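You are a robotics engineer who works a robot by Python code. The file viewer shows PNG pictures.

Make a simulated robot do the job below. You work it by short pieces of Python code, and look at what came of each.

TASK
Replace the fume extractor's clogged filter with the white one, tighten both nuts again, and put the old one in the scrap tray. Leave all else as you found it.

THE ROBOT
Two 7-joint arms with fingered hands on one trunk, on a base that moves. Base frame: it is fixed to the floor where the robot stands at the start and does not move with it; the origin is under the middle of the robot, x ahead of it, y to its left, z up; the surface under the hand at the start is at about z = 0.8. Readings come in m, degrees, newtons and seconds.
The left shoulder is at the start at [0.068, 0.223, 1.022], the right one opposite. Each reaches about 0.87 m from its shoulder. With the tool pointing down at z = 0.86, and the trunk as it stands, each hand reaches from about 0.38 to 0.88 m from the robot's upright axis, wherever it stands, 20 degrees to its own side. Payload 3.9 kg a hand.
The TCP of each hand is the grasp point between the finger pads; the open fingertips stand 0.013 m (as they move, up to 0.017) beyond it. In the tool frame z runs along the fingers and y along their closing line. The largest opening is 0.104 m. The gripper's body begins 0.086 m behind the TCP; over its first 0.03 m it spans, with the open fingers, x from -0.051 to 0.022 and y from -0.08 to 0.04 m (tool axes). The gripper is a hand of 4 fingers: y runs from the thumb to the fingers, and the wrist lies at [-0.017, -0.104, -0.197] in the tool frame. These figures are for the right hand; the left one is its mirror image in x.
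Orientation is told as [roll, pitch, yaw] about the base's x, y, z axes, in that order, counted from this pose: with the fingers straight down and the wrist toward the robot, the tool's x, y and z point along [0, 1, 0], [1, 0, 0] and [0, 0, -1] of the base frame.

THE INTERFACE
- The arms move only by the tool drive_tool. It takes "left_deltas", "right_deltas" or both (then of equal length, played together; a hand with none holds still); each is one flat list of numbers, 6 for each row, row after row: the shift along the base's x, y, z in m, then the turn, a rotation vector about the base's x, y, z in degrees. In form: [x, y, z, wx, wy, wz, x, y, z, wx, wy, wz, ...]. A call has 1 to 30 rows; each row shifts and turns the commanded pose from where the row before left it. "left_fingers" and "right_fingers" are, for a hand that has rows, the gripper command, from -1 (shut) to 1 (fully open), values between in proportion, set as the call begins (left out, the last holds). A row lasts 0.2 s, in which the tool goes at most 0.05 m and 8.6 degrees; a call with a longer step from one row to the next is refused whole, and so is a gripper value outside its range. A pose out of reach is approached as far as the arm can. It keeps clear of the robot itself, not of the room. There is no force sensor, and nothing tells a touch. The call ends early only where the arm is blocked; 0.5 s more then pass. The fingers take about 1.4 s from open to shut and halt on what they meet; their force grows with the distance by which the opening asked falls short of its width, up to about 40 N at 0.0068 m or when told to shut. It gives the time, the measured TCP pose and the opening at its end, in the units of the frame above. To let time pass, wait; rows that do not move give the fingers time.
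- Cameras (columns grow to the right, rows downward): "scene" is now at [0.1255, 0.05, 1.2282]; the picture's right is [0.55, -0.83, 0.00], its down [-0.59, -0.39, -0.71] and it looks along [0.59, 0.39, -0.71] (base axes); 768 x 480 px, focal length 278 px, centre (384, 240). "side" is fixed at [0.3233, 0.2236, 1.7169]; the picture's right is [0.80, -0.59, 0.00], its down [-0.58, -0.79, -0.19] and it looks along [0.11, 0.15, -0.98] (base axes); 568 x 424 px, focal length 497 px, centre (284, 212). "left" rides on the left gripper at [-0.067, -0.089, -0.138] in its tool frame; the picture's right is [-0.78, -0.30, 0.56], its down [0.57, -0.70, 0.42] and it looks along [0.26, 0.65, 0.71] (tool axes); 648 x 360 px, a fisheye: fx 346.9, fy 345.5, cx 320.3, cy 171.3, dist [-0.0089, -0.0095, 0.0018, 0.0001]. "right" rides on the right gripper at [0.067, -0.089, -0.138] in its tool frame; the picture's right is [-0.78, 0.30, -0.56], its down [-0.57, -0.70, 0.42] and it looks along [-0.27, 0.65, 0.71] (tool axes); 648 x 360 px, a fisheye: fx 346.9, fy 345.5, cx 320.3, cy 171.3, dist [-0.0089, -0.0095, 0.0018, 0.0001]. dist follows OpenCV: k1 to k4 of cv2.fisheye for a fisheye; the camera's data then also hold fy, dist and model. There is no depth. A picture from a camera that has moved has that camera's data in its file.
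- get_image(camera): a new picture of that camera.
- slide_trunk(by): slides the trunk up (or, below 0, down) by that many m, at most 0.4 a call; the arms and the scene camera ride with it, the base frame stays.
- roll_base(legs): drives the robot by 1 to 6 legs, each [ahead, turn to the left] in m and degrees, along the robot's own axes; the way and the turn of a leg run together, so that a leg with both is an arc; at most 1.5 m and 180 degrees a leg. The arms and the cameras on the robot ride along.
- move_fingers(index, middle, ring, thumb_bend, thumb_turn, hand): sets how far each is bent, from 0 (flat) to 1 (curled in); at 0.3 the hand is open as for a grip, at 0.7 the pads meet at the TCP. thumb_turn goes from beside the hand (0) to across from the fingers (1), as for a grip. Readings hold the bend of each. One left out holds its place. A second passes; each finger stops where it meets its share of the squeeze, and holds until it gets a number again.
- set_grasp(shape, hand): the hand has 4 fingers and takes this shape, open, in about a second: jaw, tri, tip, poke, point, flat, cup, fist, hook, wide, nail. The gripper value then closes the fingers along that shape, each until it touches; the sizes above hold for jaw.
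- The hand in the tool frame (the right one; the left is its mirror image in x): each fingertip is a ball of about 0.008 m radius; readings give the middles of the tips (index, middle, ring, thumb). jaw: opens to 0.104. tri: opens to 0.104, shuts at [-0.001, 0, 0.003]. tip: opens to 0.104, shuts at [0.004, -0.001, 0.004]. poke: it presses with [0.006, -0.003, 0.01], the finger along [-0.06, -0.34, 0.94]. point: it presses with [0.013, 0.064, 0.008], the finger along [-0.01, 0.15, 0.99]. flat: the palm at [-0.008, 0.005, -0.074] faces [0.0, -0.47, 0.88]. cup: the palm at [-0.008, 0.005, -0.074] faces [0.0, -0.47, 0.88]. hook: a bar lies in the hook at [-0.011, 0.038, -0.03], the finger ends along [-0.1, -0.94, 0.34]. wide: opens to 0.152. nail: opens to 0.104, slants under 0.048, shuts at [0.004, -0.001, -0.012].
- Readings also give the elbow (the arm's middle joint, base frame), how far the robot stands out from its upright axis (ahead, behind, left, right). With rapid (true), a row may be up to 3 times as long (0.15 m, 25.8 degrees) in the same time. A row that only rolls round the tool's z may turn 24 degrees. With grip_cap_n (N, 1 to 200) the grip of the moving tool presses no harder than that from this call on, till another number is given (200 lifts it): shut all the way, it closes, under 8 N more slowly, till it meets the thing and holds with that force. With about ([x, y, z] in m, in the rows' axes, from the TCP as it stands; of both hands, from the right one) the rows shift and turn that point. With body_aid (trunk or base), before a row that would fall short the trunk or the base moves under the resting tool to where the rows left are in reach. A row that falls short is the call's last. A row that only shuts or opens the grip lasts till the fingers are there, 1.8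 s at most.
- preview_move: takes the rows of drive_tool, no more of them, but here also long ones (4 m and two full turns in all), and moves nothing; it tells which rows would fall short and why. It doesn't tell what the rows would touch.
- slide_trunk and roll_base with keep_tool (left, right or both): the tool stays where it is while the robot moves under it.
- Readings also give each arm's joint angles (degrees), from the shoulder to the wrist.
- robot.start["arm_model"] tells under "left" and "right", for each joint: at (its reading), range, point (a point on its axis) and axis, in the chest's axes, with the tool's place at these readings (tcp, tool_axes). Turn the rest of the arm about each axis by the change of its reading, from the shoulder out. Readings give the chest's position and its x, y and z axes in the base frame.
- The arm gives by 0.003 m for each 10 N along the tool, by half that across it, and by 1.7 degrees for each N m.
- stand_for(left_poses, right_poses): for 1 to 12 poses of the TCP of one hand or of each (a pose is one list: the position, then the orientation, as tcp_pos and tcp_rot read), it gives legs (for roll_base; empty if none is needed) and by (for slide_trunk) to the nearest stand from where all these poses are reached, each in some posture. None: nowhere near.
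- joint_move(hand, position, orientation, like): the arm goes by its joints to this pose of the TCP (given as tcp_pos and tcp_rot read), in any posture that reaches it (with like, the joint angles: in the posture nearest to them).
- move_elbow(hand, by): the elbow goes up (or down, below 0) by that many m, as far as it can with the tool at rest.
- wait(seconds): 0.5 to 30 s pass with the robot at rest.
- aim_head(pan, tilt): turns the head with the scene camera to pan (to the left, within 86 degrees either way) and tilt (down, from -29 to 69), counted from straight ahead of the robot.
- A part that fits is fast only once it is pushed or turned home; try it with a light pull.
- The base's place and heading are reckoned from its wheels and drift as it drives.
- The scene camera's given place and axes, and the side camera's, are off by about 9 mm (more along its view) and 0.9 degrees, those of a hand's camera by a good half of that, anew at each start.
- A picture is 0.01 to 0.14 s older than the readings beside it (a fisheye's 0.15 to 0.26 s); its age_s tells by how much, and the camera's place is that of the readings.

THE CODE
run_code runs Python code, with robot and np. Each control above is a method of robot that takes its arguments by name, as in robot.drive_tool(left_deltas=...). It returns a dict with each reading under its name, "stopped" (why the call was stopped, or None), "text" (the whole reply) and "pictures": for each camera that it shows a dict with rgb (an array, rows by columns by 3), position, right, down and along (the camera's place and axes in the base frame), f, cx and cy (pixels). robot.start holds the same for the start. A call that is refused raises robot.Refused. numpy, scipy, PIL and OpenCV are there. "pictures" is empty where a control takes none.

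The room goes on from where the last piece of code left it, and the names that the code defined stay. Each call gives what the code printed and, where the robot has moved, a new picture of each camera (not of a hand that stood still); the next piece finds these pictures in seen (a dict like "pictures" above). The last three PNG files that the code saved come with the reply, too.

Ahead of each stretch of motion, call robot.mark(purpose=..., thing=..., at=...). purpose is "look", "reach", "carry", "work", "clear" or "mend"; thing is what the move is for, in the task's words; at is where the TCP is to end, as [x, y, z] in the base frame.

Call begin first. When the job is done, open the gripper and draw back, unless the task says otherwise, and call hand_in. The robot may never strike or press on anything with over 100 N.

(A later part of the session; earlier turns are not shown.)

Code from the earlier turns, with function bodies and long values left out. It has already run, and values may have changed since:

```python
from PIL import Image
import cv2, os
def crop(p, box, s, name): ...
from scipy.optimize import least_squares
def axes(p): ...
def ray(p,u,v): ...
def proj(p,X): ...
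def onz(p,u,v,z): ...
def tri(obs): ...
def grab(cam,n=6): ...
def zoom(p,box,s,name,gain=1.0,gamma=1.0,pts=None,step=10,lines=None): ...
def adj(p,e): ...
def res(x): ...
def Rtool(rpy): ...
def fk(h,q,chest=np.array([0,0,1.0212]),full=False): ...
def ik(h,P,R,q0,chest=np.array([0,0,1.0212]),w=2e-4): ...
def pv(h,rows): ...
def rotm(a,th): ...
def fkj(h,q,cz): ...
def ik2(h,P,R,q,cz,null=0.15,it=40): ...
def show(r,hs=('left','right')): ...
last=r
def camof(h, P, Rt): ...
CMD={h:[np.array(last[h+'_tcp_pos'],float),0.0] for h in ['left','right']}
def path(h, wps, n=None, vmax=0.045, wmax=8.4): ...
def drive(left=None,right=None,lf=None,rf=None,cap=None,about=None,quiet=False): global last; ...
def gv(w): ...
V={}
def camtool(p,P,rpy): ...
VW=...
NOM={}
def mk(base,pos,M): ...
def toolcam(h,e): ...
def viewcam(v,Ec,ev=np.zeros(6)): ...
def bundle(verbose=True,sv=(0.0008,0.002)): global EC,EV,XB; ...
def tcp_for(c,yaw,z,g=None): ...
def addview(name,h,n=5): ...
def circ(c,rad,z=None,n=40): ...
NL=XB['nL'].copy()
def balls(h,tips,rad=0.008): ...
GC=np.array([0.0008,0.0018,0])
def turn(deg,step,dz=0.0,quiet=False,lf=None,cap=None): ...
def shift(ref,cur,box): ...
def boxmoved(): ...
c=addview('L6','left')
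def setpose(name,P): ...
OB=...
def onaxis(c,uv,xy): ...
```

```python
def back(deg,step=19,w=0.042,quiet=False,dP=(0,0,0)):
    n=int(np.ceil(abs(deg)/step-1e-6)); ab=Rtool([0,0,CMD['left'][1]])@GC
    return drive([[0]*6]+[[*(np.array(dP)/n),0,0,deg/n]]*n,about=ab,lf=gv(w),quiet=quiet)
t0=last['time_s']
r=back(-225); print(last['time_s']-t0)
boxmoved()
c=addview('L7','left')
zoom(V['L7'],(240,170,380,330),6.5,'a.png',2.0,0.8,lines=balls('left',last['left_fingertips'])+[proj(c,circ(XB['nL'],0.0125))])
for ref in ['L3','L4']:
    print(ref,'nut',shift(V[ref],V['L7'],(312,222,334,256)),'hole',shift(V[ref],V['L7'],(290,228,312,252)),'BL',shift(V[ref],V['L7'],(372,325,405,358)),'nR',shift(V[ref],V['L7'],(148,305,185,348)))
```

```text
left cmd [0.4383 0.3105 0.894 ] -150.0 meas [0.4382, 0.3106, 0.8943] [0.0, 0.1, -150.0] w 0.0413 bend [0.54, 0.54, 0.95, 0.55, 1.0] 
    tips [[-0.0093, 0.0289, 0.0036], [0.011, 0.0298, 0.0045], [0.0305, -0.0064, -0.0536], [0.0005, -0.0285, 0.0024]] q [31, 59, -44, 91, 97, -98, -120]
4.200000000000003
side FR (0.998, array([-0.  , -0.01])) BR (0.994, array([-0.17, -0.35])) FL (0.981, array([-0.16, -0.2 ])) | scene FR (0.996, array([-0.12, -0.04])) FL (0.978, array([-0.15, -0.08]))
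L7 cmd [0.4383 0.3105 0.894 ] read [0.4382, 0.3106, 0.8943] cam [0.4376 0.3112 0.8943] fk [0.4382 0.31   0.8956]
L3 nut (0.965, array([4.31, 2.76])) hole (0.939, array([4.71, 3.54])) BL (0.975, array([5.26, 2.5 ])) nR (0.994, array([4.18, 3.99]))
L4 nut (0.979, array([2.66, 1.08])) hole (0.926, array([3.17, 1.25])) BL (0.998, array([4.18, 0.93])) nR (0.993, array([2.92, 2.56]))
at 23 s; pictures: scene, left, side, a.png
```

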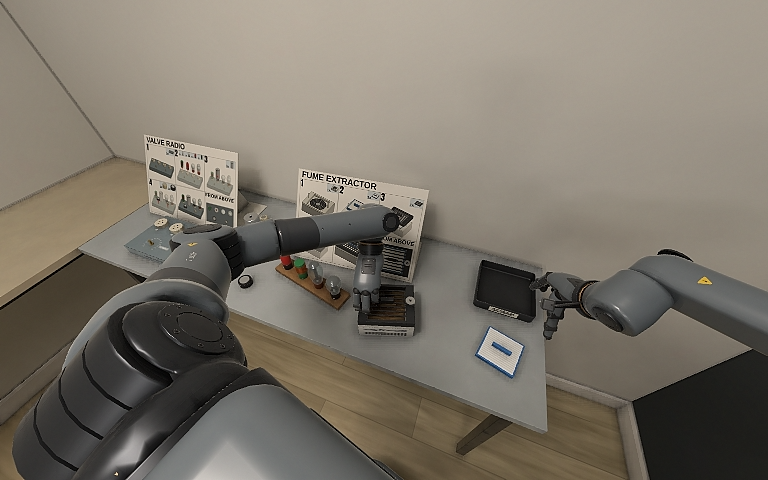

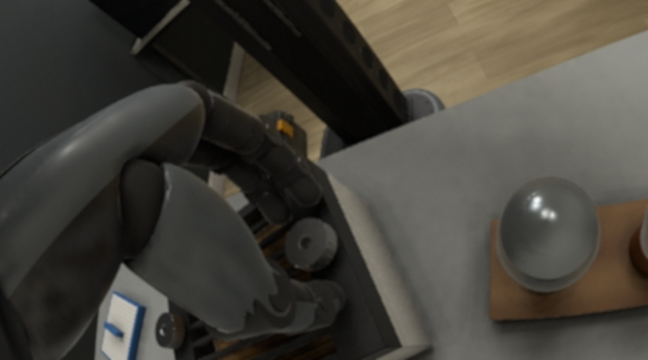

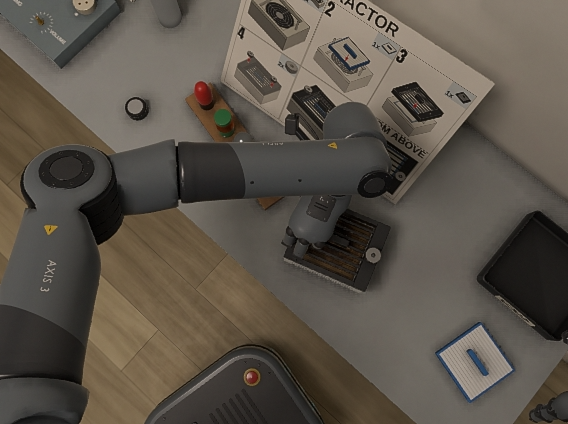

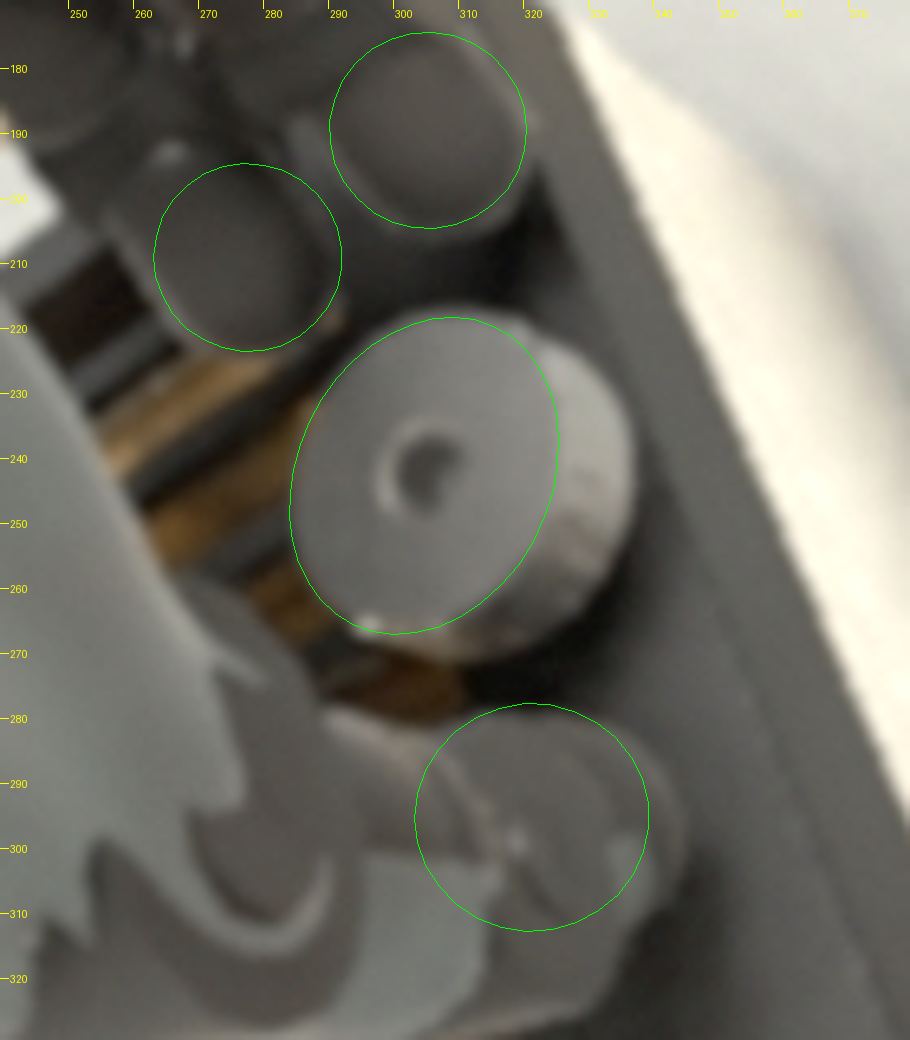

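```python
def track(ref,cur,uv,hw=12,guess=(0,0),gamma=0.6):
    g=lambda p:(cv2.cvtColor(p['rgb'],cv2.COLOR_RGB2GRAY).astype(np.float32)/255)**gamma
    a,b=g(ref),g(cur); u,v=int(round(uv[0])),int(round(uv[1]))
    x0,y0,x1,y1=max(u-hw,0),max(v-hw,0),min(u+hw+1,a.shape[1]),min(v+hw+1,a.shape[0])
    W=np.array([[1,0,x0+guess[0]],[0,1,y0+guess[1]]],np.float32)
    try: cc,W=cv2.findTransformECC(a[y0:y1,x0:x1],b,W,cv2.MOTION_TRANSLATION,(cv2.TERM_CRITERIA_EPS|cv2.TERM_CRITERIA_COUNT,100,1e-6),None,3)
    except cv2.error: return None,0
    return np.array(uv)+W[:,2]-[x0,y0],cc
def posefit(c0,P3,uv,sp=0.003,sr=0.004):
    def f(e): return np.r_[((np.atleast_2d(proj(adj(c0,e),P3))-uv)/0.25).ravel(),e[:3]/sp,e[3:]/sr]
    s=least_squares(f,np.zeros(6),x_scale=0.001); return adj(c0,s.x),s.x,np.sqrt(np.mean((s.fun[:-6]*0.25)**2))
def relpose(ref,cur,feats,cref=None,ccur=None):
    cref=cref or viewcam(ref,EC,EV.get(ref)); ccur=ccur or viewcam(cur,EC); P3=[];U=[]
    for uv,z in feats:
        Xp=onz(cref,*uv,z); w,cc=track(V[ref],V[cur],uv,guess=proj(ccur,Xp)-np.array(uv))
        if cc>0.93: P3.append(Xp);U.append(w)
    cf,e,rms=posefit(ccur,np.array(P3),np.array(U)); return cf,e,rms,len(P3)
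def nutrise(ref,cur,feats,uv0,axis,hw=9):
    cref=viewcam(ref,EC,EV.get(ref)); cf,e,rms,n=relpose(ref,cur,feats)
    w,cc=track(V[ref],V[cur],uv0,hw=hw); a=onaxis(cref,uv0,axis); b=onaxis(cf,w,axis)
    print(f'{cur}: n={n} rms={rms:.2f} dpose={e[:3]} nut px {w.round(1)} cc={cc:.2f} z={b[0][2]:.4f} rise vs {ref}={1000*(b[0][2]-a[0][2]):.2f}mm lat={b[1]*1000:.1f}')
    return b[0][2]
NL=XB['nL'].copy(); NR=XB['nR'].copy(); ZC=0.8776; ZT=0.8035
FA=[((394,343),0.868),((166,326),0.8915),((322,168),0.8576),((489,315),0.816),((489,224),0.816),((135,302),0.8115),((424,338),0.804)]
FB=[((339.5,144.6),ZC),((620.5,166.8),ZC),((268,340),ZC),((581.8,305.3),0.8915),((605.7,134.2),0.804),((385,250),0.894),((572,178),ZC),((368,160),ZC)]
nutrise('L4','L7',FA,(302,240.3),NL); nutrise('L3','L7',FA,(300,238.5),NL);  nutrise('L3','L4',FA,(300,238.5),NL)
def stroke(deg,dz,step=12,cap=None,quiet=False):
    n=int(np.ceil(abs(deg)/step-1e-6)); ab=Rtool([0,0,CMD['left'][1]])@GC
    return drive([[0]*6]+[[0,0,dz/n,0,0,deg/n]]*n,about=ab,lf=-1,cap=cap,quiet=quiet)
r=drive(np.zeros((1,6)),lf=-1,cap=15)
r=turn(225,12,dz=0.0025)
c=addview('L8','left')
nutrise('L6','L8',FB,(303,239.3),NL)
zoom(V['L8'],(240,170,380,330),6.5,'a.png',2.0,0.8,lines=balls('left',last['left_fingertips'])+[proj(c,circ(NL,0.0125))])
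```

```text
L7: n=6 rms=0.43 dpose=[ 0.0003 -0.0009 -0.0007] nut px [305.2 241.6] cc=0.94 z=0.8916 rise vs L4=0.26mm lat=0.1
Traceback (most recent call last):
  File "code25", line 27, in <module>
    nutrise('L4','L7',FA,(302,240.3),NL); nutrise('L3','L7',FA,(300,238.5),NL);  nutrise('L3','L4',FA,(300,238.5),NL)
                                          ~~~~~~~^^^^^^^^^^^^^^^^^^^^^^^^^^^^^
  File "code25", line 21, in nutrise
    w,cc=track(V[ref],V[cur],uv0,hw=hw); a=onaxis(cref,uv0,axis); b=onaxis(cf,w,axis)
                                                                    ~~~~~~^^^^^^^^^^^
  File "code23", line 8, in onaxis
    o,d=ray(c,*uv); t=((np.array(xy[:2])-o[:2])@d[:2])/(d[:2]@d[:2]); P=o+t*d; return P, np.linalg.norm(P[:2]-xy[:2])
        ~~~^^^^^^^
TypeError: Value after * must be an iterable, not NoneType
at 23 s; pictures: none, as the robot has not moved
```

```python
def nutrise(ref,cur,feats,uv0,axis,hw=9,off=(0,0)):
    cref=viewcam(ref,EC,EV.get(ref)); cf,e,rms,n=relpose(ref,cur,feats)
    a=onaxis(cref,uv0,axis); g=proj(cf,a[0])-np.array(uv0)
    w,cc=track(V[ref],V[cur],np.array(uv0)+off,hw=hw,guess=g)
    if w is None: print('lost'); return
    w=w-off; b=onaxis(cf,w,axis)
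    print(f'{cur}: n={n} rms={rms:.2f} dpose={e[:3]} nut px {w.round(1)} cc={cc:.2f} z={b[0][2]:.4f} rise vs {ref}={1000*(b[0][2]-a[0][2]):.2f}mm lat={b[1]*1000:.1f}')
    return b[0][2]
for ref,uv in [('L3',(300,238.5)),('L4',(302,240.3)),('L2',(310.8,247))]:
    F=[(proj(viewcam(ref,EC,EV[ref]),onz(viewcam('L4',EC,EV['L4']),*u,z)),z) for u,z in FA]
    for hw,off in [(9,(0,0)),(16,(18,-4)),(28,(5,0))]: nutrise(ref,'L7',F,uv,NL,hw,off)
ims=[]
for n,uv in [('L2',(310.8,247)),('L3',(300,238.5)),('L4',(302,240.3)),('L5',(300.5,240)),('L6',(303,239.3)),('L7',(305,242))]:
    a=V[n]['rgb']; u,v=int(uv[0]),int(uv[1]); a=a[v-35:v+35,u-30:u+45].astype(float); a=np.clip(a/np.percentile(a[15:55,15:60],99)*230,0,255).astype(np.uint8)
    ims.append(cv2.resize(a,None,fx=6,fy=6,interpolation=cv2.INTER_CUBIC))
Image.fromarray(np.vstack([np.hstack(ims[:3]),np.hstack(ims[3:])])).save('a.png')
```

```text
L7: n=7 rms=0.46 dpose=[-0.0005 -0.001  -0.001 ] nut px [304.7 242.1] cc=0.94 z=0.8916 rise vs L3=0.15mm lat=0.2
L7: n=7 rms=0.46 dpose=[-0.0005 -0.001  -0.001 ] nut px [304.4 241.5] cc=0.96 z=0.8920 rise vs L3=0.59mm lat=0.4
L7: n=7 rms=0.46 dpose=[-0.0005 -0.001  -0.001 ] nut px [304.2 241.5] cc=0.94 z=0.8921 rise vs L3=0.68mm lat=0.3
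L7: n=6 rms=0.43 dpose=[ 0.0003 -0.0009 -0.0007] nut px [305.2 241.6] cc=0.94 z=0.8916 rise vs L4=0.26mm lat=0.1
L7: n=6 rms=0.43 dpose=[ 0.0003 -0.0009 -0.0007] nut px [305.  241.4] cc=0.96 z=0.8918 rise vs L4=0.49mm lat=0.2
L7: n=6 rms=0.43 dpose=[ 0.0003 -0.0009 -0.0007] nut px [304.7 240.7] cc=0.79 z=0.8922 rise vs L4=0.88mm lat=0.4
L7: n=7 rms=0.59 dpose=[ 0.0002 -0.0015 -0.0004] nut px [304.4 242.2] cc=0.94 z=0.8927 rise vs L2=0.67mm lat=0.5
L7: n=7 rms=0.59 dpose=[ 0.0002 -0.0015 -0.0004] nut px [305.6 242. ] cc=0.97 z=0.8920 rise vs L2=-0.08mm lat=0.1
L7: n=7 rms=0.59 dpose=[ 0.0002 -0.0015 -0.0004] nut px [305.  242.2] cc=0.95 z=0.8923 rise vs L2=0.23mm lat=0.3
at 23 s; pictures: a.png
```

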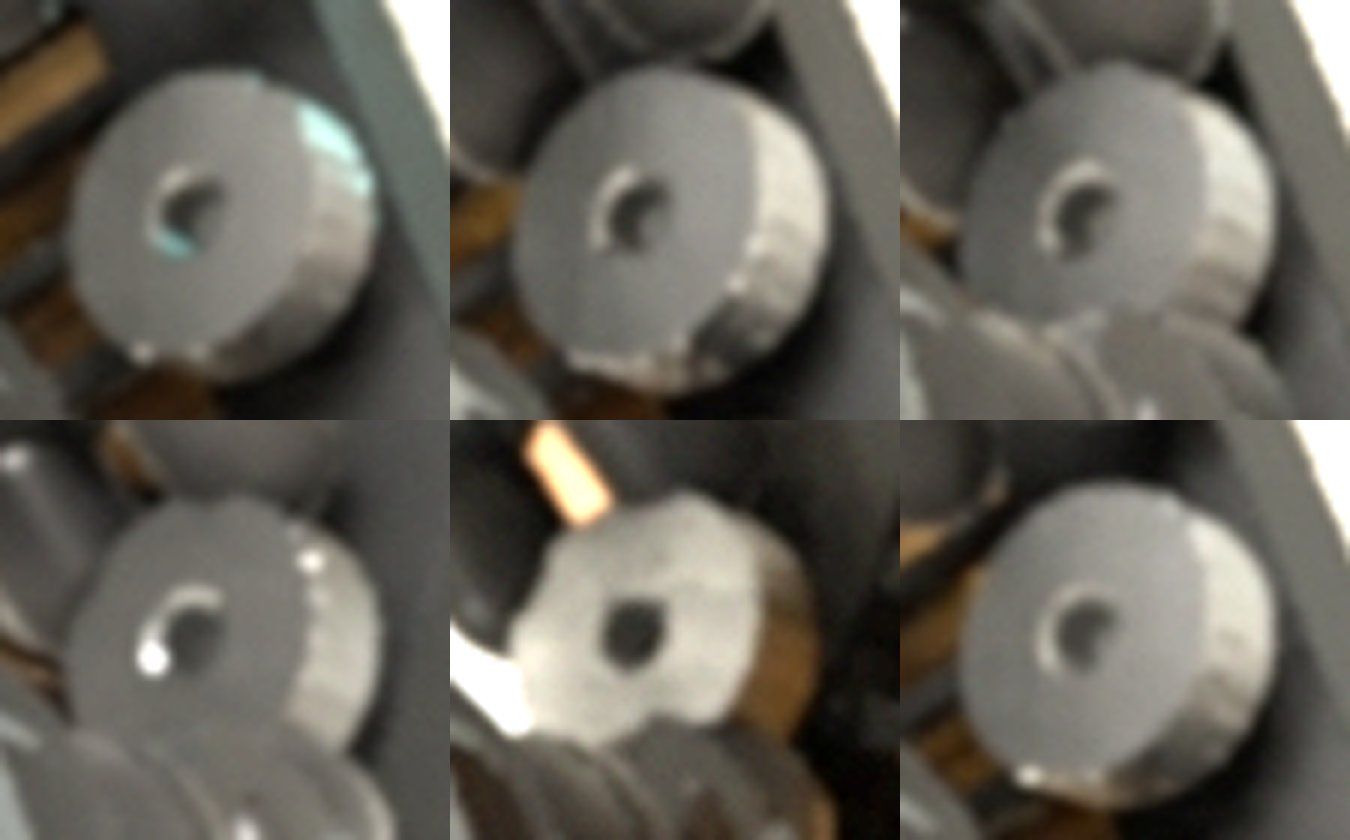

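```python
def stroke(deg,dz,step=12,cap=None,quiet=False):
    n=int(np.ceil(abs(deg)/step-1e-6)); ab=Rtool([0,0,CMD['left'][1]])@GC
    return drive([[0]*6]+[[0,0,dz/n,0,0,deg/n]]*n,about=ab,lf=-1,cap=cap,quiet=quiet)
r=drive(np.array([[0,0,-0.0006,0,0,0]]),quiet=True)
r=drive(np.zeros((1,6)),lf=-1,cap=15)
r=turn(225,12,dz=0.0025)
c=addview('L8','left')
nutrise('L6','L8',FB,(303,239.3),NL)
zoom(V['L8'],(240,170,380,330),6.5,'a.png',2.0,0.8,lines=balls('left',last['left_fingertips'])+[proj(c,circ(NL,0.0125))])
```

```text
left cmd [0.4383 0.3105 0.8934] -150.0 meas [0.4385, 0.3106, 0.8941] [-0.1, 0.1, -150.0] w 0.0188 bend [0.63, 0.64, 0.98, 0.63, 1.0] 
    tips [[-0.0082, 0.0172, 0.0042], [0.0111, 0.0158, 0.0031], [0.0299, -0.0066, -0.0592], [0.0012, -0.0184, 0.0028]] q [31, 59, -44, 91, 97, -98, -120]
left cmd [0.4375 0.307  0.8959] 75.0 meas [0.4379, 0.309, 0.8952] [-0.3, -0.1, 75.0] w 0.018 bend [0.63, 0.64, 1.0, 0.63, 1.0] 
    tips [[-0.0082, 0.0172, 0.0042], [0.0104, 0.0157, 0.0042], [0.0303, -0.0048, -0.0644], [0.0002, -0.0169, 0.0024]] q [-7, 14, -20, 109, -26, -100, 91]
L8 cmd [0.4375 0.307  0.8959] read [0.4379, 0.309, 0.8952] cam [0.4381 0.3075 0.8947] fk [0.4384 0.3078 0.8947]
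L8: n=7 rms=0.11 dpose=[ 0.0003 -0.0017 -0.0006] nut px [303.1 241.9] cc=0.99 z=0.8925 rise vs L6=0.90mm lat=0.3
at 30 s; pictures: scene, left, side, a.png
```

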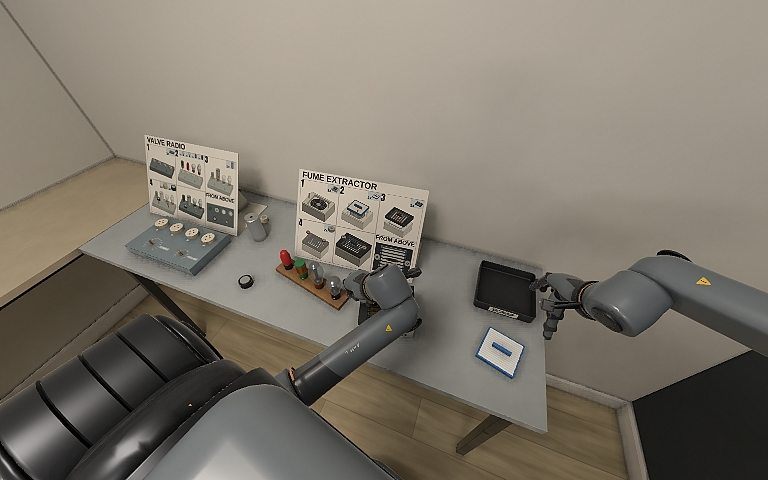

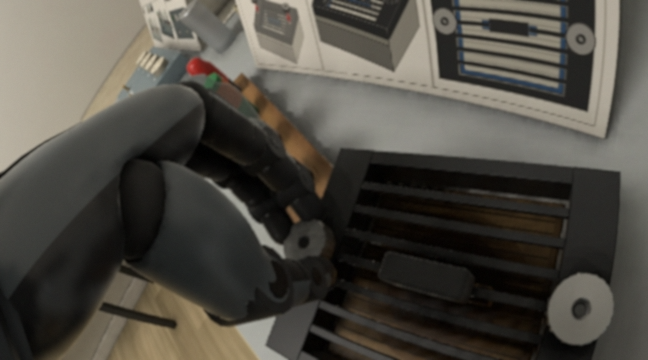

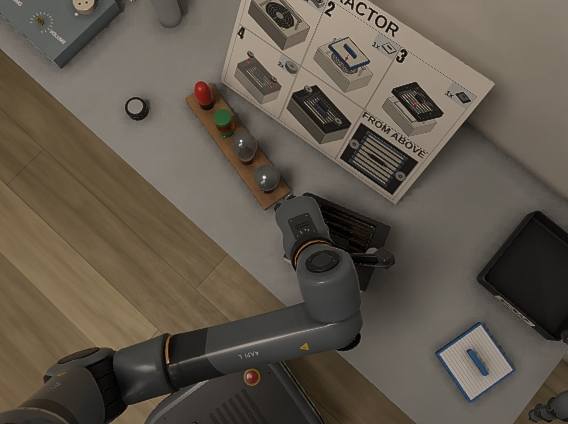

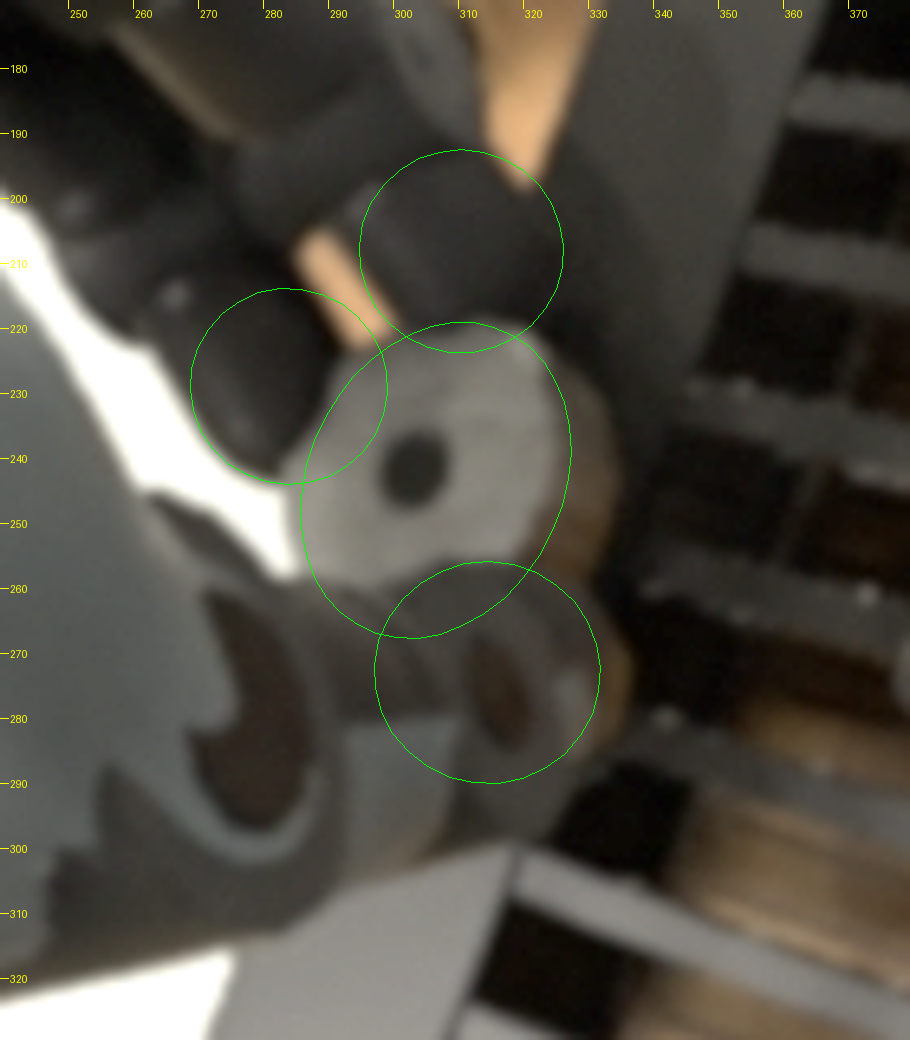

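```python
H=[0.8915,0.8916+0.0005,0.8925+0.0005]  # nut top after each stroke (first estimate)
k=8; zprev=0.8925
for i in range(3):
    r=back(-225,dP=(0,0,-0.0017),quiet=True)
    if r['stopped']: break
    if i==0: boxmoved()
    r=stroke(225,0.0026,cap=15)
    k+=1; c=addview(f'L{k}','left',4)
    z=nutrise('L6',f'L{k}',FB,(303,239.3),NL)
    if r['stopped'] or z is None or z-zprev>0.0015 or z-zprev<0.0003: break
    zprev=z
zoom(V[f'L{k}'],(240,170,380,330),6.5,'a.png',2.0,0.8,lines=balls('left',last['left_fingertips'])+[proj(c,circ(NL,0.0125))])
```

```text
side FR (0.998, array([-0.01, -0.02])) BR (0.994, array([-0.16, -0.31])) FL (0.981, array([-0.15, -0.21])) | scene FR (0.992, array([-0.46,  0.04])) FL (0.973, array([-0.5 , -0.02]))
left cmd [0.4375 0.307  0.8968] 75.0 meas [0.4361, 0.3101, 0.8962] [-0.2, 0.0, 75.1] w 0.0174 bend [0.64, 0.65, 1.0, 0.62, 1.0] 
    tips [[-0.0082, 0.0166, 0.004], [0.0113, 0.0139, 0.0048], [0.0304, -0.0049, -0.0633], [-0.0021, -0.0181, 0.0029]] q [-6, 22, -24, 111, -20, -102, 97]
L9 cmd [0.4375 0.307  0.8968] read [0.4361, 0.3101, 0.8962] cam [0.4355 0.3087 0.8962] fk [0.4359 0.309  0.8965]
L9: n=7 rms=0.20 dpose=[ 0.0009 -0.0021 -0.001 ] nut px [304.6 244.1] cc=0.98 z=0.8927 rise vs L6=1.10mm lat=0.6
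at 39 s; pictures: scene, side, a.png
```

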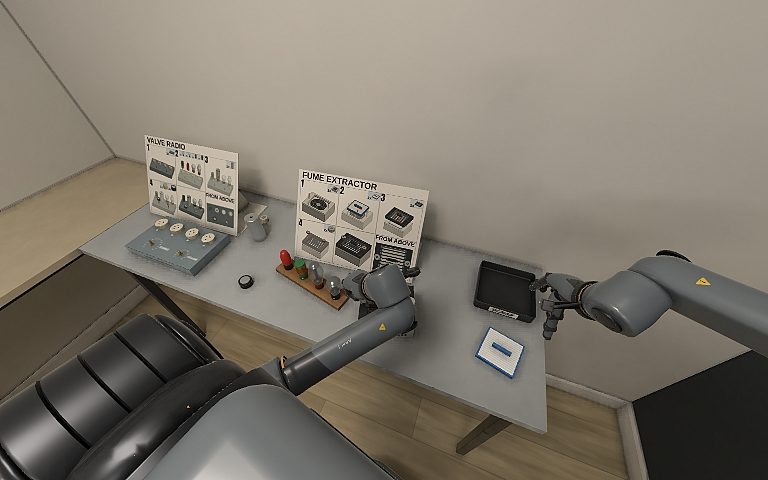

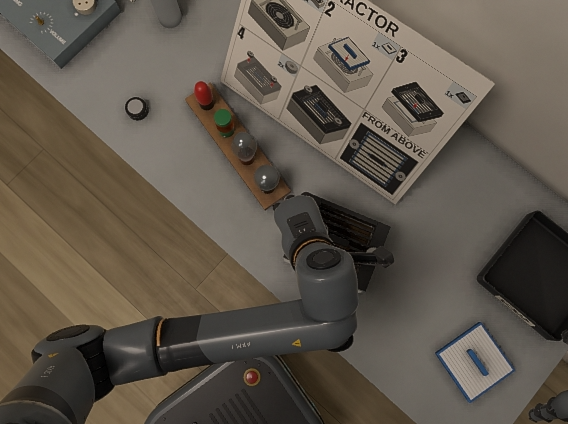

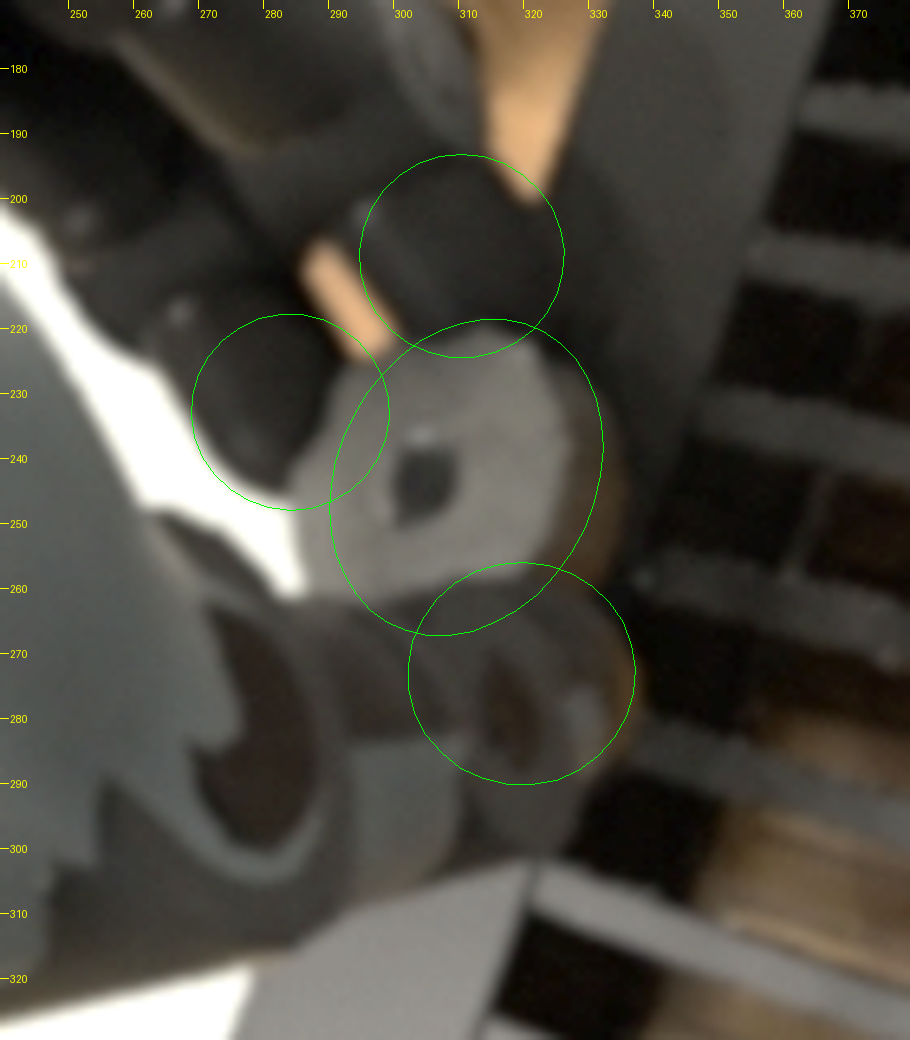

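```python
def cycle(name,ztop,pull=0.0022):
    z0=ztop+0.0015
    r=back(-225,dP=(0,0,z0-CMD['left'][0][2]),quiet=True)
    if r['stopped']: return None
    r=stroke(225,pull,cap=15)
    if r['stopped']: return None
    addview(name,'left',4)
    return nutrise('L6',name,FB,(303,239.3),NL)
boxmoved()
zs=[0.8916,0.8925,0.8927]
for i in range(2):
    k+=1; z=cycle(f'L{k}',0.8915+0.00058*(len(zs)))
    if z is None: break
    zs.append(z)
    if z-(0.8916+0.00058*(len(zs)-1))>0.0009: break
print(zs)
c=viewcam(f'L{k}',EC)
zoom(V[f'L{k}'],(240,170,380,330),6.5,'a.png',2.0,0.8,lines=balls('left',last['left_fingertips'])+[proj(c,circ(NL,0.0125))])
```

```text
side FR (0.815, array([5.12, 1.75])) BR (0.993, array([-0.54,  0.08])) FL (0.848, array([-1.13,  0.47])) | scene FR None FL (0.764, array([ 0.92, -7.4 ]))
left cmd [0.4375 0.307  0.8969] 75.0 meas [0.4357, 0.3089, 0.8953] [-0.2, 0.0, 75.1] w 0.018 bend [0.64, 0.65, 1.0, 0.63, 1.0] 
    tips [[-0.0076, 0.0167, 0.0032], [0.0107, 0.0147, 0.0044], [0.03, -0.0042, -0.0653], [0.0001, -0.0164, 0.0017]] q [-5, 23, -25, 111, -18, -103, 98]
L10 cmd [0.4375 0.307  0.8969] read [0.4357, 0.3089, 0.8953] cam [0.4343 0.3081 0.8949] fk [0.4364 0.3091 0.8945]
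L10: n=7 rms=0.45 dpose=[ 0.0001 -0.0028 -0.0014] nut px [301.9 243.1] cc=0.94 z=0.8932 rise vs L6=1.60mm lat=1.3
left cmd [0.4375 0.307  0.8975] 75.0 meas [0.4347, 0.3088, 0.8959] [-0.1, -0.1, 75.1] w 0.0174 bend [0.62, 0.65, 1.0, 0.64, 1.0] 
    tips [[-0.0077, 0.0183, 0.0043], [0.0107, 0.0133, 0.0043], [0.0291, -0.004, -0.064], [-0.0019, -0.0164, 0.0023]] q [-5, 24, -26, 111, -18, -103, 98]
L11 cmd [0.4375 0.307  0.8975] read [0.4347, 0.3088, 0.8959] cam [0.434  0.3073 0.8968] fk [0.4341 0.309  0.8967]
L11: n=7 rms=0.29 dpose=[-0.0003 -0.0017 -0.0004] nut px [305.  239.3] cc=0.93 z=0.8938 rise vs L6=2.14mm lat=0.8
[0.8916, 0.8925, 0.8927, np.float64(0.8932278287645886), np.float64(0.893773454968706)]
at 60 s; pictures: scene, side, a.png
```

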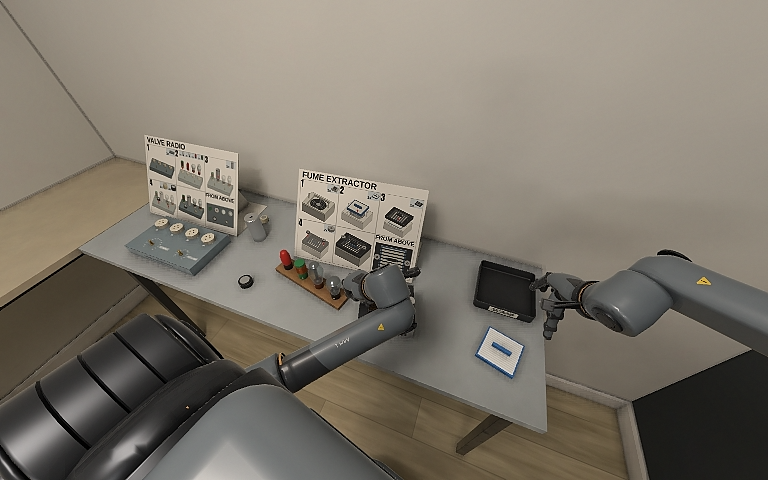

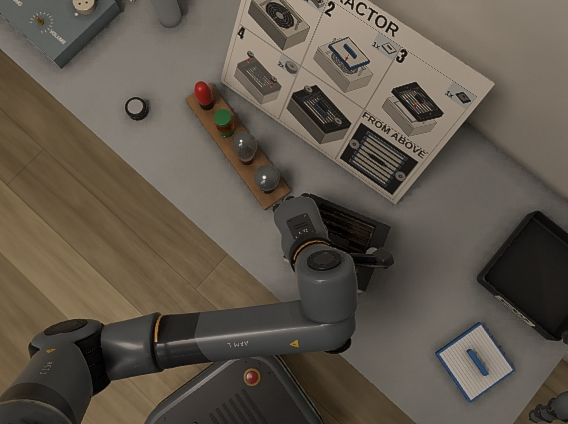

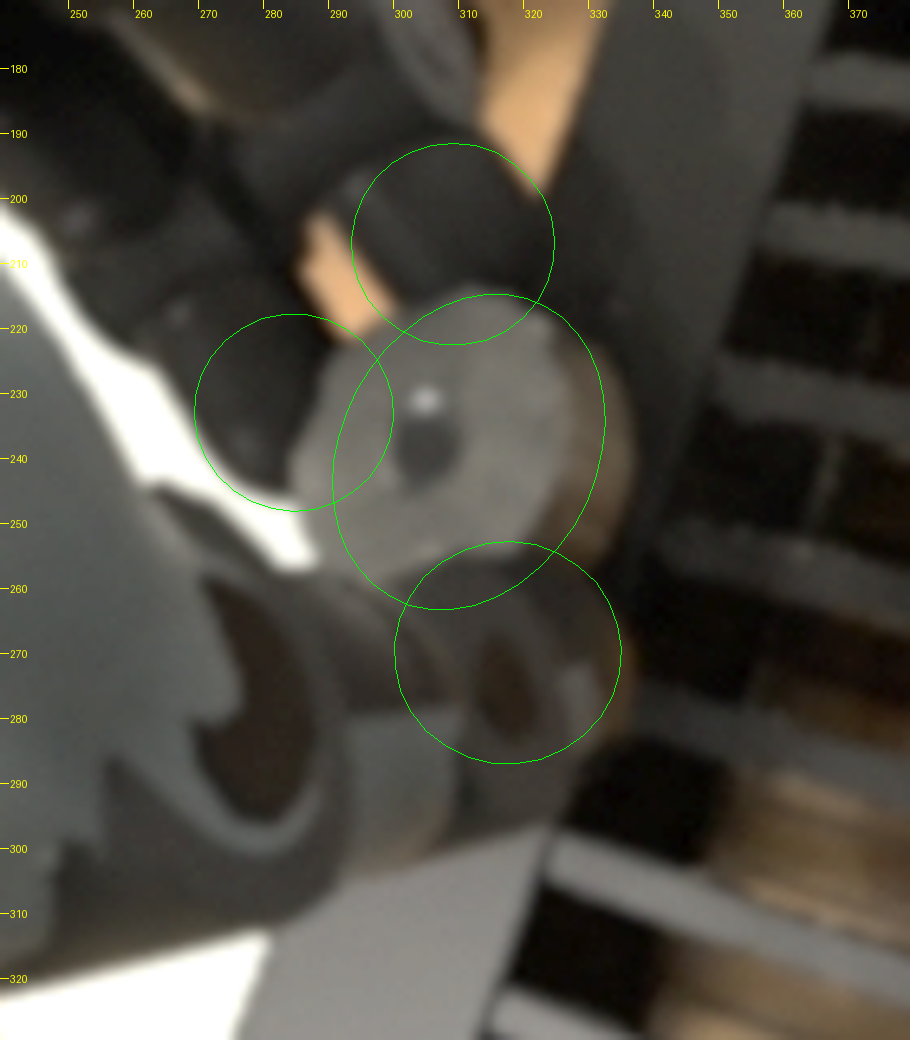

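```python
r=drive([[0,0,0.003,0,0,0]])
k+=1; c=addview(f'L{k}','left',4); nutrise('L6',f'L{k}',FB,(303,239.3),NL); nutrise('L11',f'L{k}',[(proj(viewcam('L11',EC),onz(viewcam('L6',EC,EV['L6']),*u,z)),z) for u,z in FB],(305,238),NL)
boxmoved()
zoom(V[f'L{k}'],(240,170,380,330),6.5,'a.png',2.0,0.8,lines=balls('left',last['left_fingertips'])+[proj(c,circ(NL,0.0125))])
```

```text
left cmd [0.4375 0.307  0.9005] 75.0 meas [0.4364, 0.3092, 0.8975] [-0.1, -0.1, 75.0] w 0.0173 bend [0.61, 0.65, 1.0, 0.64, 1.0] 
    tips [[-0.0083, 0.019, 0.0042], [0.0111, 0.0148, 0.0043], [0.0291, -0.004, -0.064], [-0.0019, -0.0164, 0.0023]] q [-5, 24, -26, 111, -18, -103, 98]
L12 cmd [0.4375 0.307  0.9005] read [0.4364, 0.3092, 0.8975] cam [0.4363 0.3079 0.8971] fk [0.4371 0.3089 0.8977]
L12: n=8 rms=0.20 dpose=[-0.0001 -0.0007 -0.0008] nut px [306.7 238.4] cc=0.97 z=0.8938 rise vs L6=2.16mm lat=0.6
Traceback (most recent call last):
  File "code30", line 3, in <module>
    k+=1; c=addview(f'L{k}','left',4); nutrise('L6',f'L{k}',FB,(303,239.3),NL); nutrise('L11',f'L{k}',[(proj(viewcam('L11',EC),onz(viewcam('L6',EC,EV['L6']),*u,z)),z) for u,z in FB],(305,238),NL)
                                                                                ~~~~~~~^^^^^^^^^^^^^^^^^^^^^^^^^^^^^^^^^^^^^^^^^^^^^^^^^^^^^^^^^^^^^^^^^^^^^^^^^^^^^^^^^^^^^^^^^^^^^^^^^^^^^^^^^^^^
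  File "code26", line 3, in nutrise
    cref=viewcam(ref,EC,EV.get(ref)); cf,e,rms,n=relpose(ref,cur,feats)
  File "code13", line 31, in viewcam
    Rt=Rot.from_rotvec(ev[3:]).as_matrix()@Rtool(T[1]); tc=toolcam(c,e)
                       ~~^^^^
TypeError: 'NoneType' object is not subscriptable
at 60 s; pictures: scene, side
```

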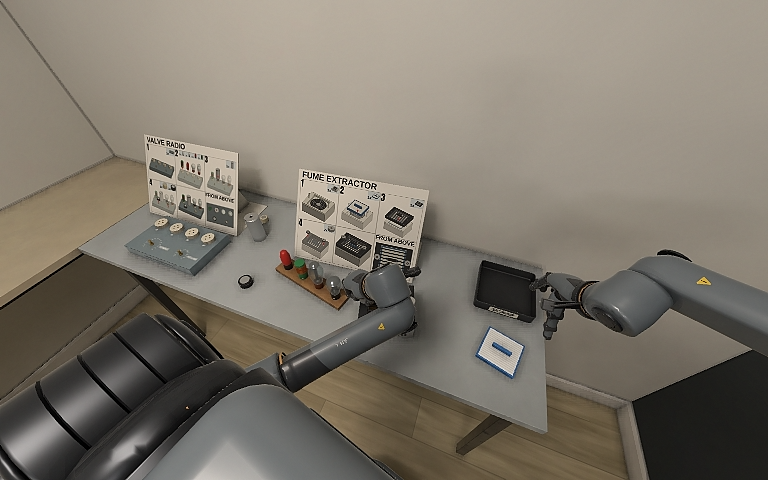

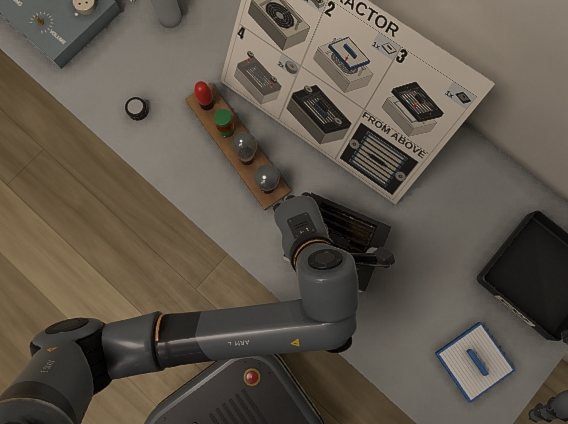

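```python
_vc=viewcam
def viewcam(v,Ec,ev=None): return _vc(v,Ec,np.zeros(6) if ev is None else ev)
for i in range(4):
    k+=1; z=cycle(f'L{k}',zs[-1]+0.0003)
    if z is None: break
    dz=z-zs[-1]; zs.append(z)
    if dz>0.0012 or dz<0.0001: break
print(np.array(zs))
c=viewcam(f'L{k}',EC)
zoom(V[f'L{k}'],(240,170,380,330),6.5,'a.png',2.0,0.8,lines=balls('left',last['left_fingertips'])+[proj(c,circ(NL,0.0125))])
```

```text
left cmd [0.4375 0.307  0.8978] 75.0 meas [0.4345, 0.3104, 0.8959] [0.1, -0.3, 75.1] w 0.0143 bend [0.64, 0.65, 1.0, 0.62, 1.0] 
    tips [[-0.0077, 0.0151, 0.0053], [0.0113, 0.0128, 0.0038], [0.0303, -0.0051, -0.0644], [-0.0002, -0.0195, 0.0023]] q [-5, 22, -25, 111, -19, -103, 97]
L13 cmd [0.4375 0.307  0.8978] read [0.4345, 0.3104, 0.8959] cam [0.4345 0.3088 0.896 ] fk [0.4348 0.3102 0.8964]
L13: n=7 rms=0.83 dpose=[ 0.0012 -0.0045 -0.0019] nut px [302.6 244. ] cc=0.98 z=0.8943 rise vs L6=2.72mm lat=0.9
left cmd [0.4375 0.307  0.8983] 75.0 meas [0.4339, 0.3084, 0.897] [0.2, 0.1, 75.2] w 0.0173 bend [0.61, 0.66, 1.0, 0.64, 1.0] 
    tips [[-0.009, 0.0194, 0.0032], [0.0113, 0.013, 0.0043], [0.0298, -0.0041, -0.0639], [0.0001, -0.0156, 0.0018]] q [-6, 22, -25, 111, -19, -103, 97]
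L14 cmd [0.4375 0.307  0.8983] read [0.4339, 0.3084, 0.897] cam [0.4342 0.3078 0.8959] fk [0.4352 0.3079 0.8976]
L14: n=7 rms=0.26 dpose=[-0.0014 -0.0025 -0.001 ] nut px [306.3 234.8] cc=0.89 z=0.8948 rise vs L6=3.14mm lat=0.2
left cmd [0.4375 0.307  0.8988] 75.0 meas [0.436, 0.3099, 0.8988] [-0.3, -0.1, 75.1] w 0.0162 bend [0.64, 0.66, 1.0, 0.62, 1.0] 
    tips [[-0.0078, 0.015, 0.0044], [0.0119, 0.013, 0.0037], [0.0296, -0.0053, -0.0637], [-0.0013, -0.0172, 0.0024]] q [-6, 22, -24, 111, -20, -103, 97]
L15 cmd [0.4375 0.307  0.8988] read [0.436, 0.3099, 0.8988] cam [0.4365 0.3086 0.8971] fk [0.4354 0.31   0.8987]
L15: n=5 rms=0.21 dpose=[-0.0004 -0.0038 -0.0021] nut px [302.5 244.7] cc=0.88 z=0.8951 rise vs L6=3.48mm lat=0.8
left cmd [0.4375 0.307  0.8991] 75.0 meas [0.4316, 0.3079, 0.8974] [0.2, -0.3, 75.0] w 0.0155 bend [0.63, 0.67, 1.0, 0.63, 1.0] 
    tips [[-0.0074, 0.0174, 0.0045], [0.0106, 0.0115, 0.004], [0.0297, -0.0041, -0.0637], [0.0008, -0.0172, 0.0026]] q [-5, 24, -26, 112, -18, -104, 98]
L16 cmd [0.4375 0.307  0.8991] read [0.4316, 0.3079, 0.8974] cam [0.4334 0.308  0.8975] fk [0.4332 0.3091 0.8977]
L16: n=7 rms=0.81 dpose=[ 0.0015 -0.0031 -0.0022] nut px [306.2 242.7] cc=0.64 z=0.8939 rise vs L6=2.26mm lat=1.9
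[0.8916 0.8925 0.8927 0.8932 0.8938 0.8943 0.8948 0.8951 0.8939]
at 100 s; pictures: scene, side, a.png
```

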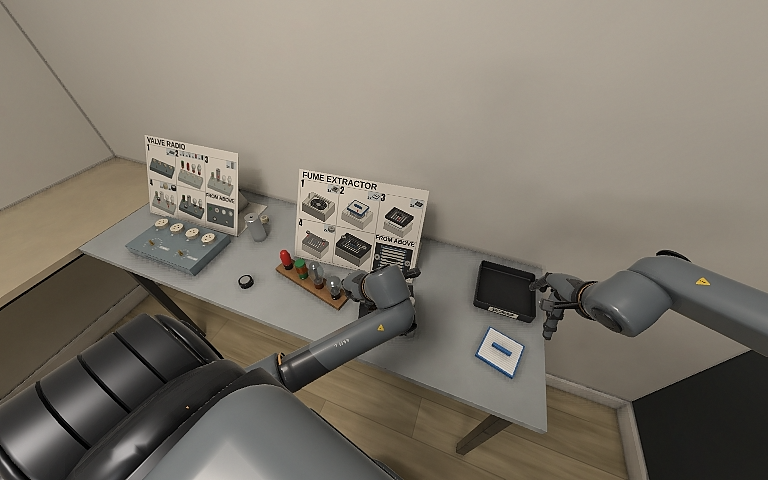

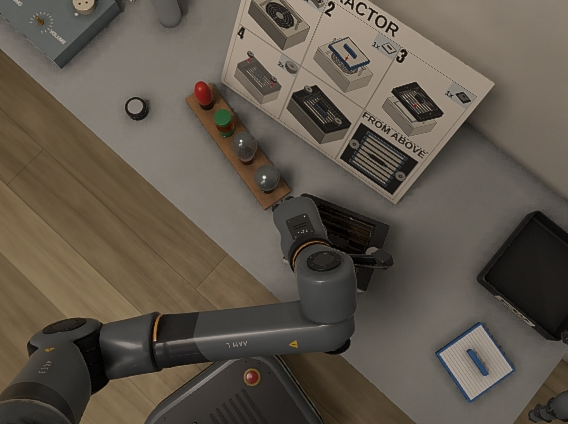

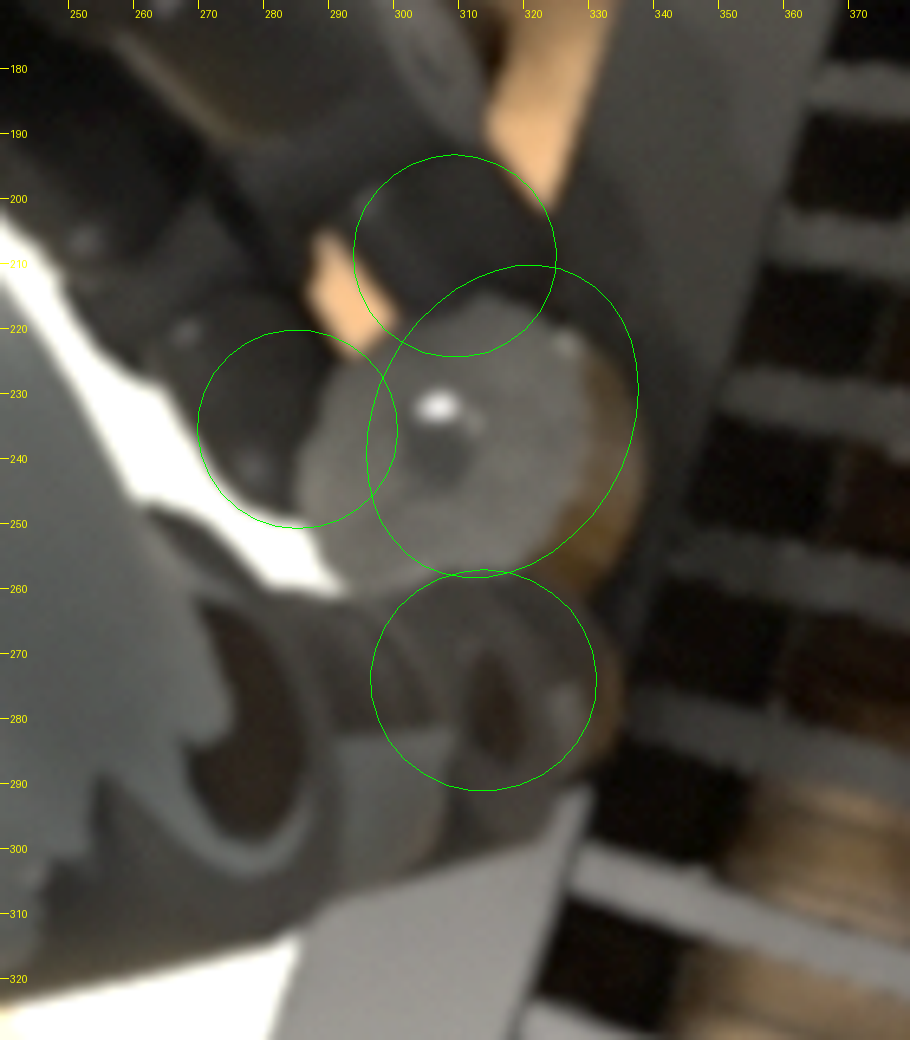

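```python
def est(h):
    p=robot.get_image(camera=h)['pictures'][h]; Rt=Rtool(last[h+'_tcp_rot'])
    a=np.array([last[h+'_tcp_pos'],np.array(p['position'])-Rt@NOM[h][0],fk(h,last[h+'_joint angles'],np.array(last['chest position']))[0]])
    return a.mean(0)
r=drive(np.zeros((1,6)),lf=gv(0.042))
k+=1; c=addview(f'L{k}','left',5); print(est('left'),last['robot x, y, heading'],last['chest position'])
nutrise('L6',f'L{k}',FB,(303,239.3),NL)
boxmoved()
cf,e,rms,n=relpose('L6',f'L{k}',FB)
zoom(V[f'L{k}'],(240,170,380,330),6.5,'a.png',2.0,0.8,lines=balls('left',last['left_fingertips'])+[proj(cf,circ(NL,0.013,0.8955))],pts=proj(cf,[[NL[0],NL[1],z] for z in (0.8915,0.8955,0.8995)]))
s=grab('side'); zoom(s,(275,185,400,300),7,'b.png',1.4,0.7,pts=[(310.8,192.3),(390.3,226.3),(283.0,256.3),(364.3,291.3),(372.7,254.6)])
```

```text
left cmd [0.4375 0.307  0.8991] 75.0 meas [0.437, 0.3068, 0.8975] [0.1, -0.1, 74.8] w 0.0415 bend [0.53, 0.54, 0.95, 0.53, 1.0] 
    tips [[-0.009, 0.0298, 0.0043], [0.0116, 0.0293, 0.0037], [0.0296, -0.0068, -0.0541], [0.0007, -0.029, 0.0025]] q [-5, 24, -26, 111, -18, -103, 98]
L17 cmd [0.4375 0.307  0.8991] read [0.437, 0.3068, 0.8975] cam [0.4365 0.3055 0.8983] fk [0.4379 0.3069 0.8977]
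[0.4371 0.3064 0.8978] [0.0009, -0.0024, 0.2] [0.0014, 0.0001, 1.3221]
L17: n=7 rms=0.92 dpose=[ 0.0005 -0.0046 -0.0022] nut px [299.6 241.6] cc=0.96 z=0.8941 rise vs L6=2.50mm lat=1.0
side FR (0.793, array([6.97, 2.24])) BR (0.992, array([-1.26, -0.55])) FL (0.94, array([-1.51,  1.15])) | scene FR None FL (0.769, array([ 0.73, -8.42]))
at 102 s; pictures: scene, left, side, a.png, b.png
```

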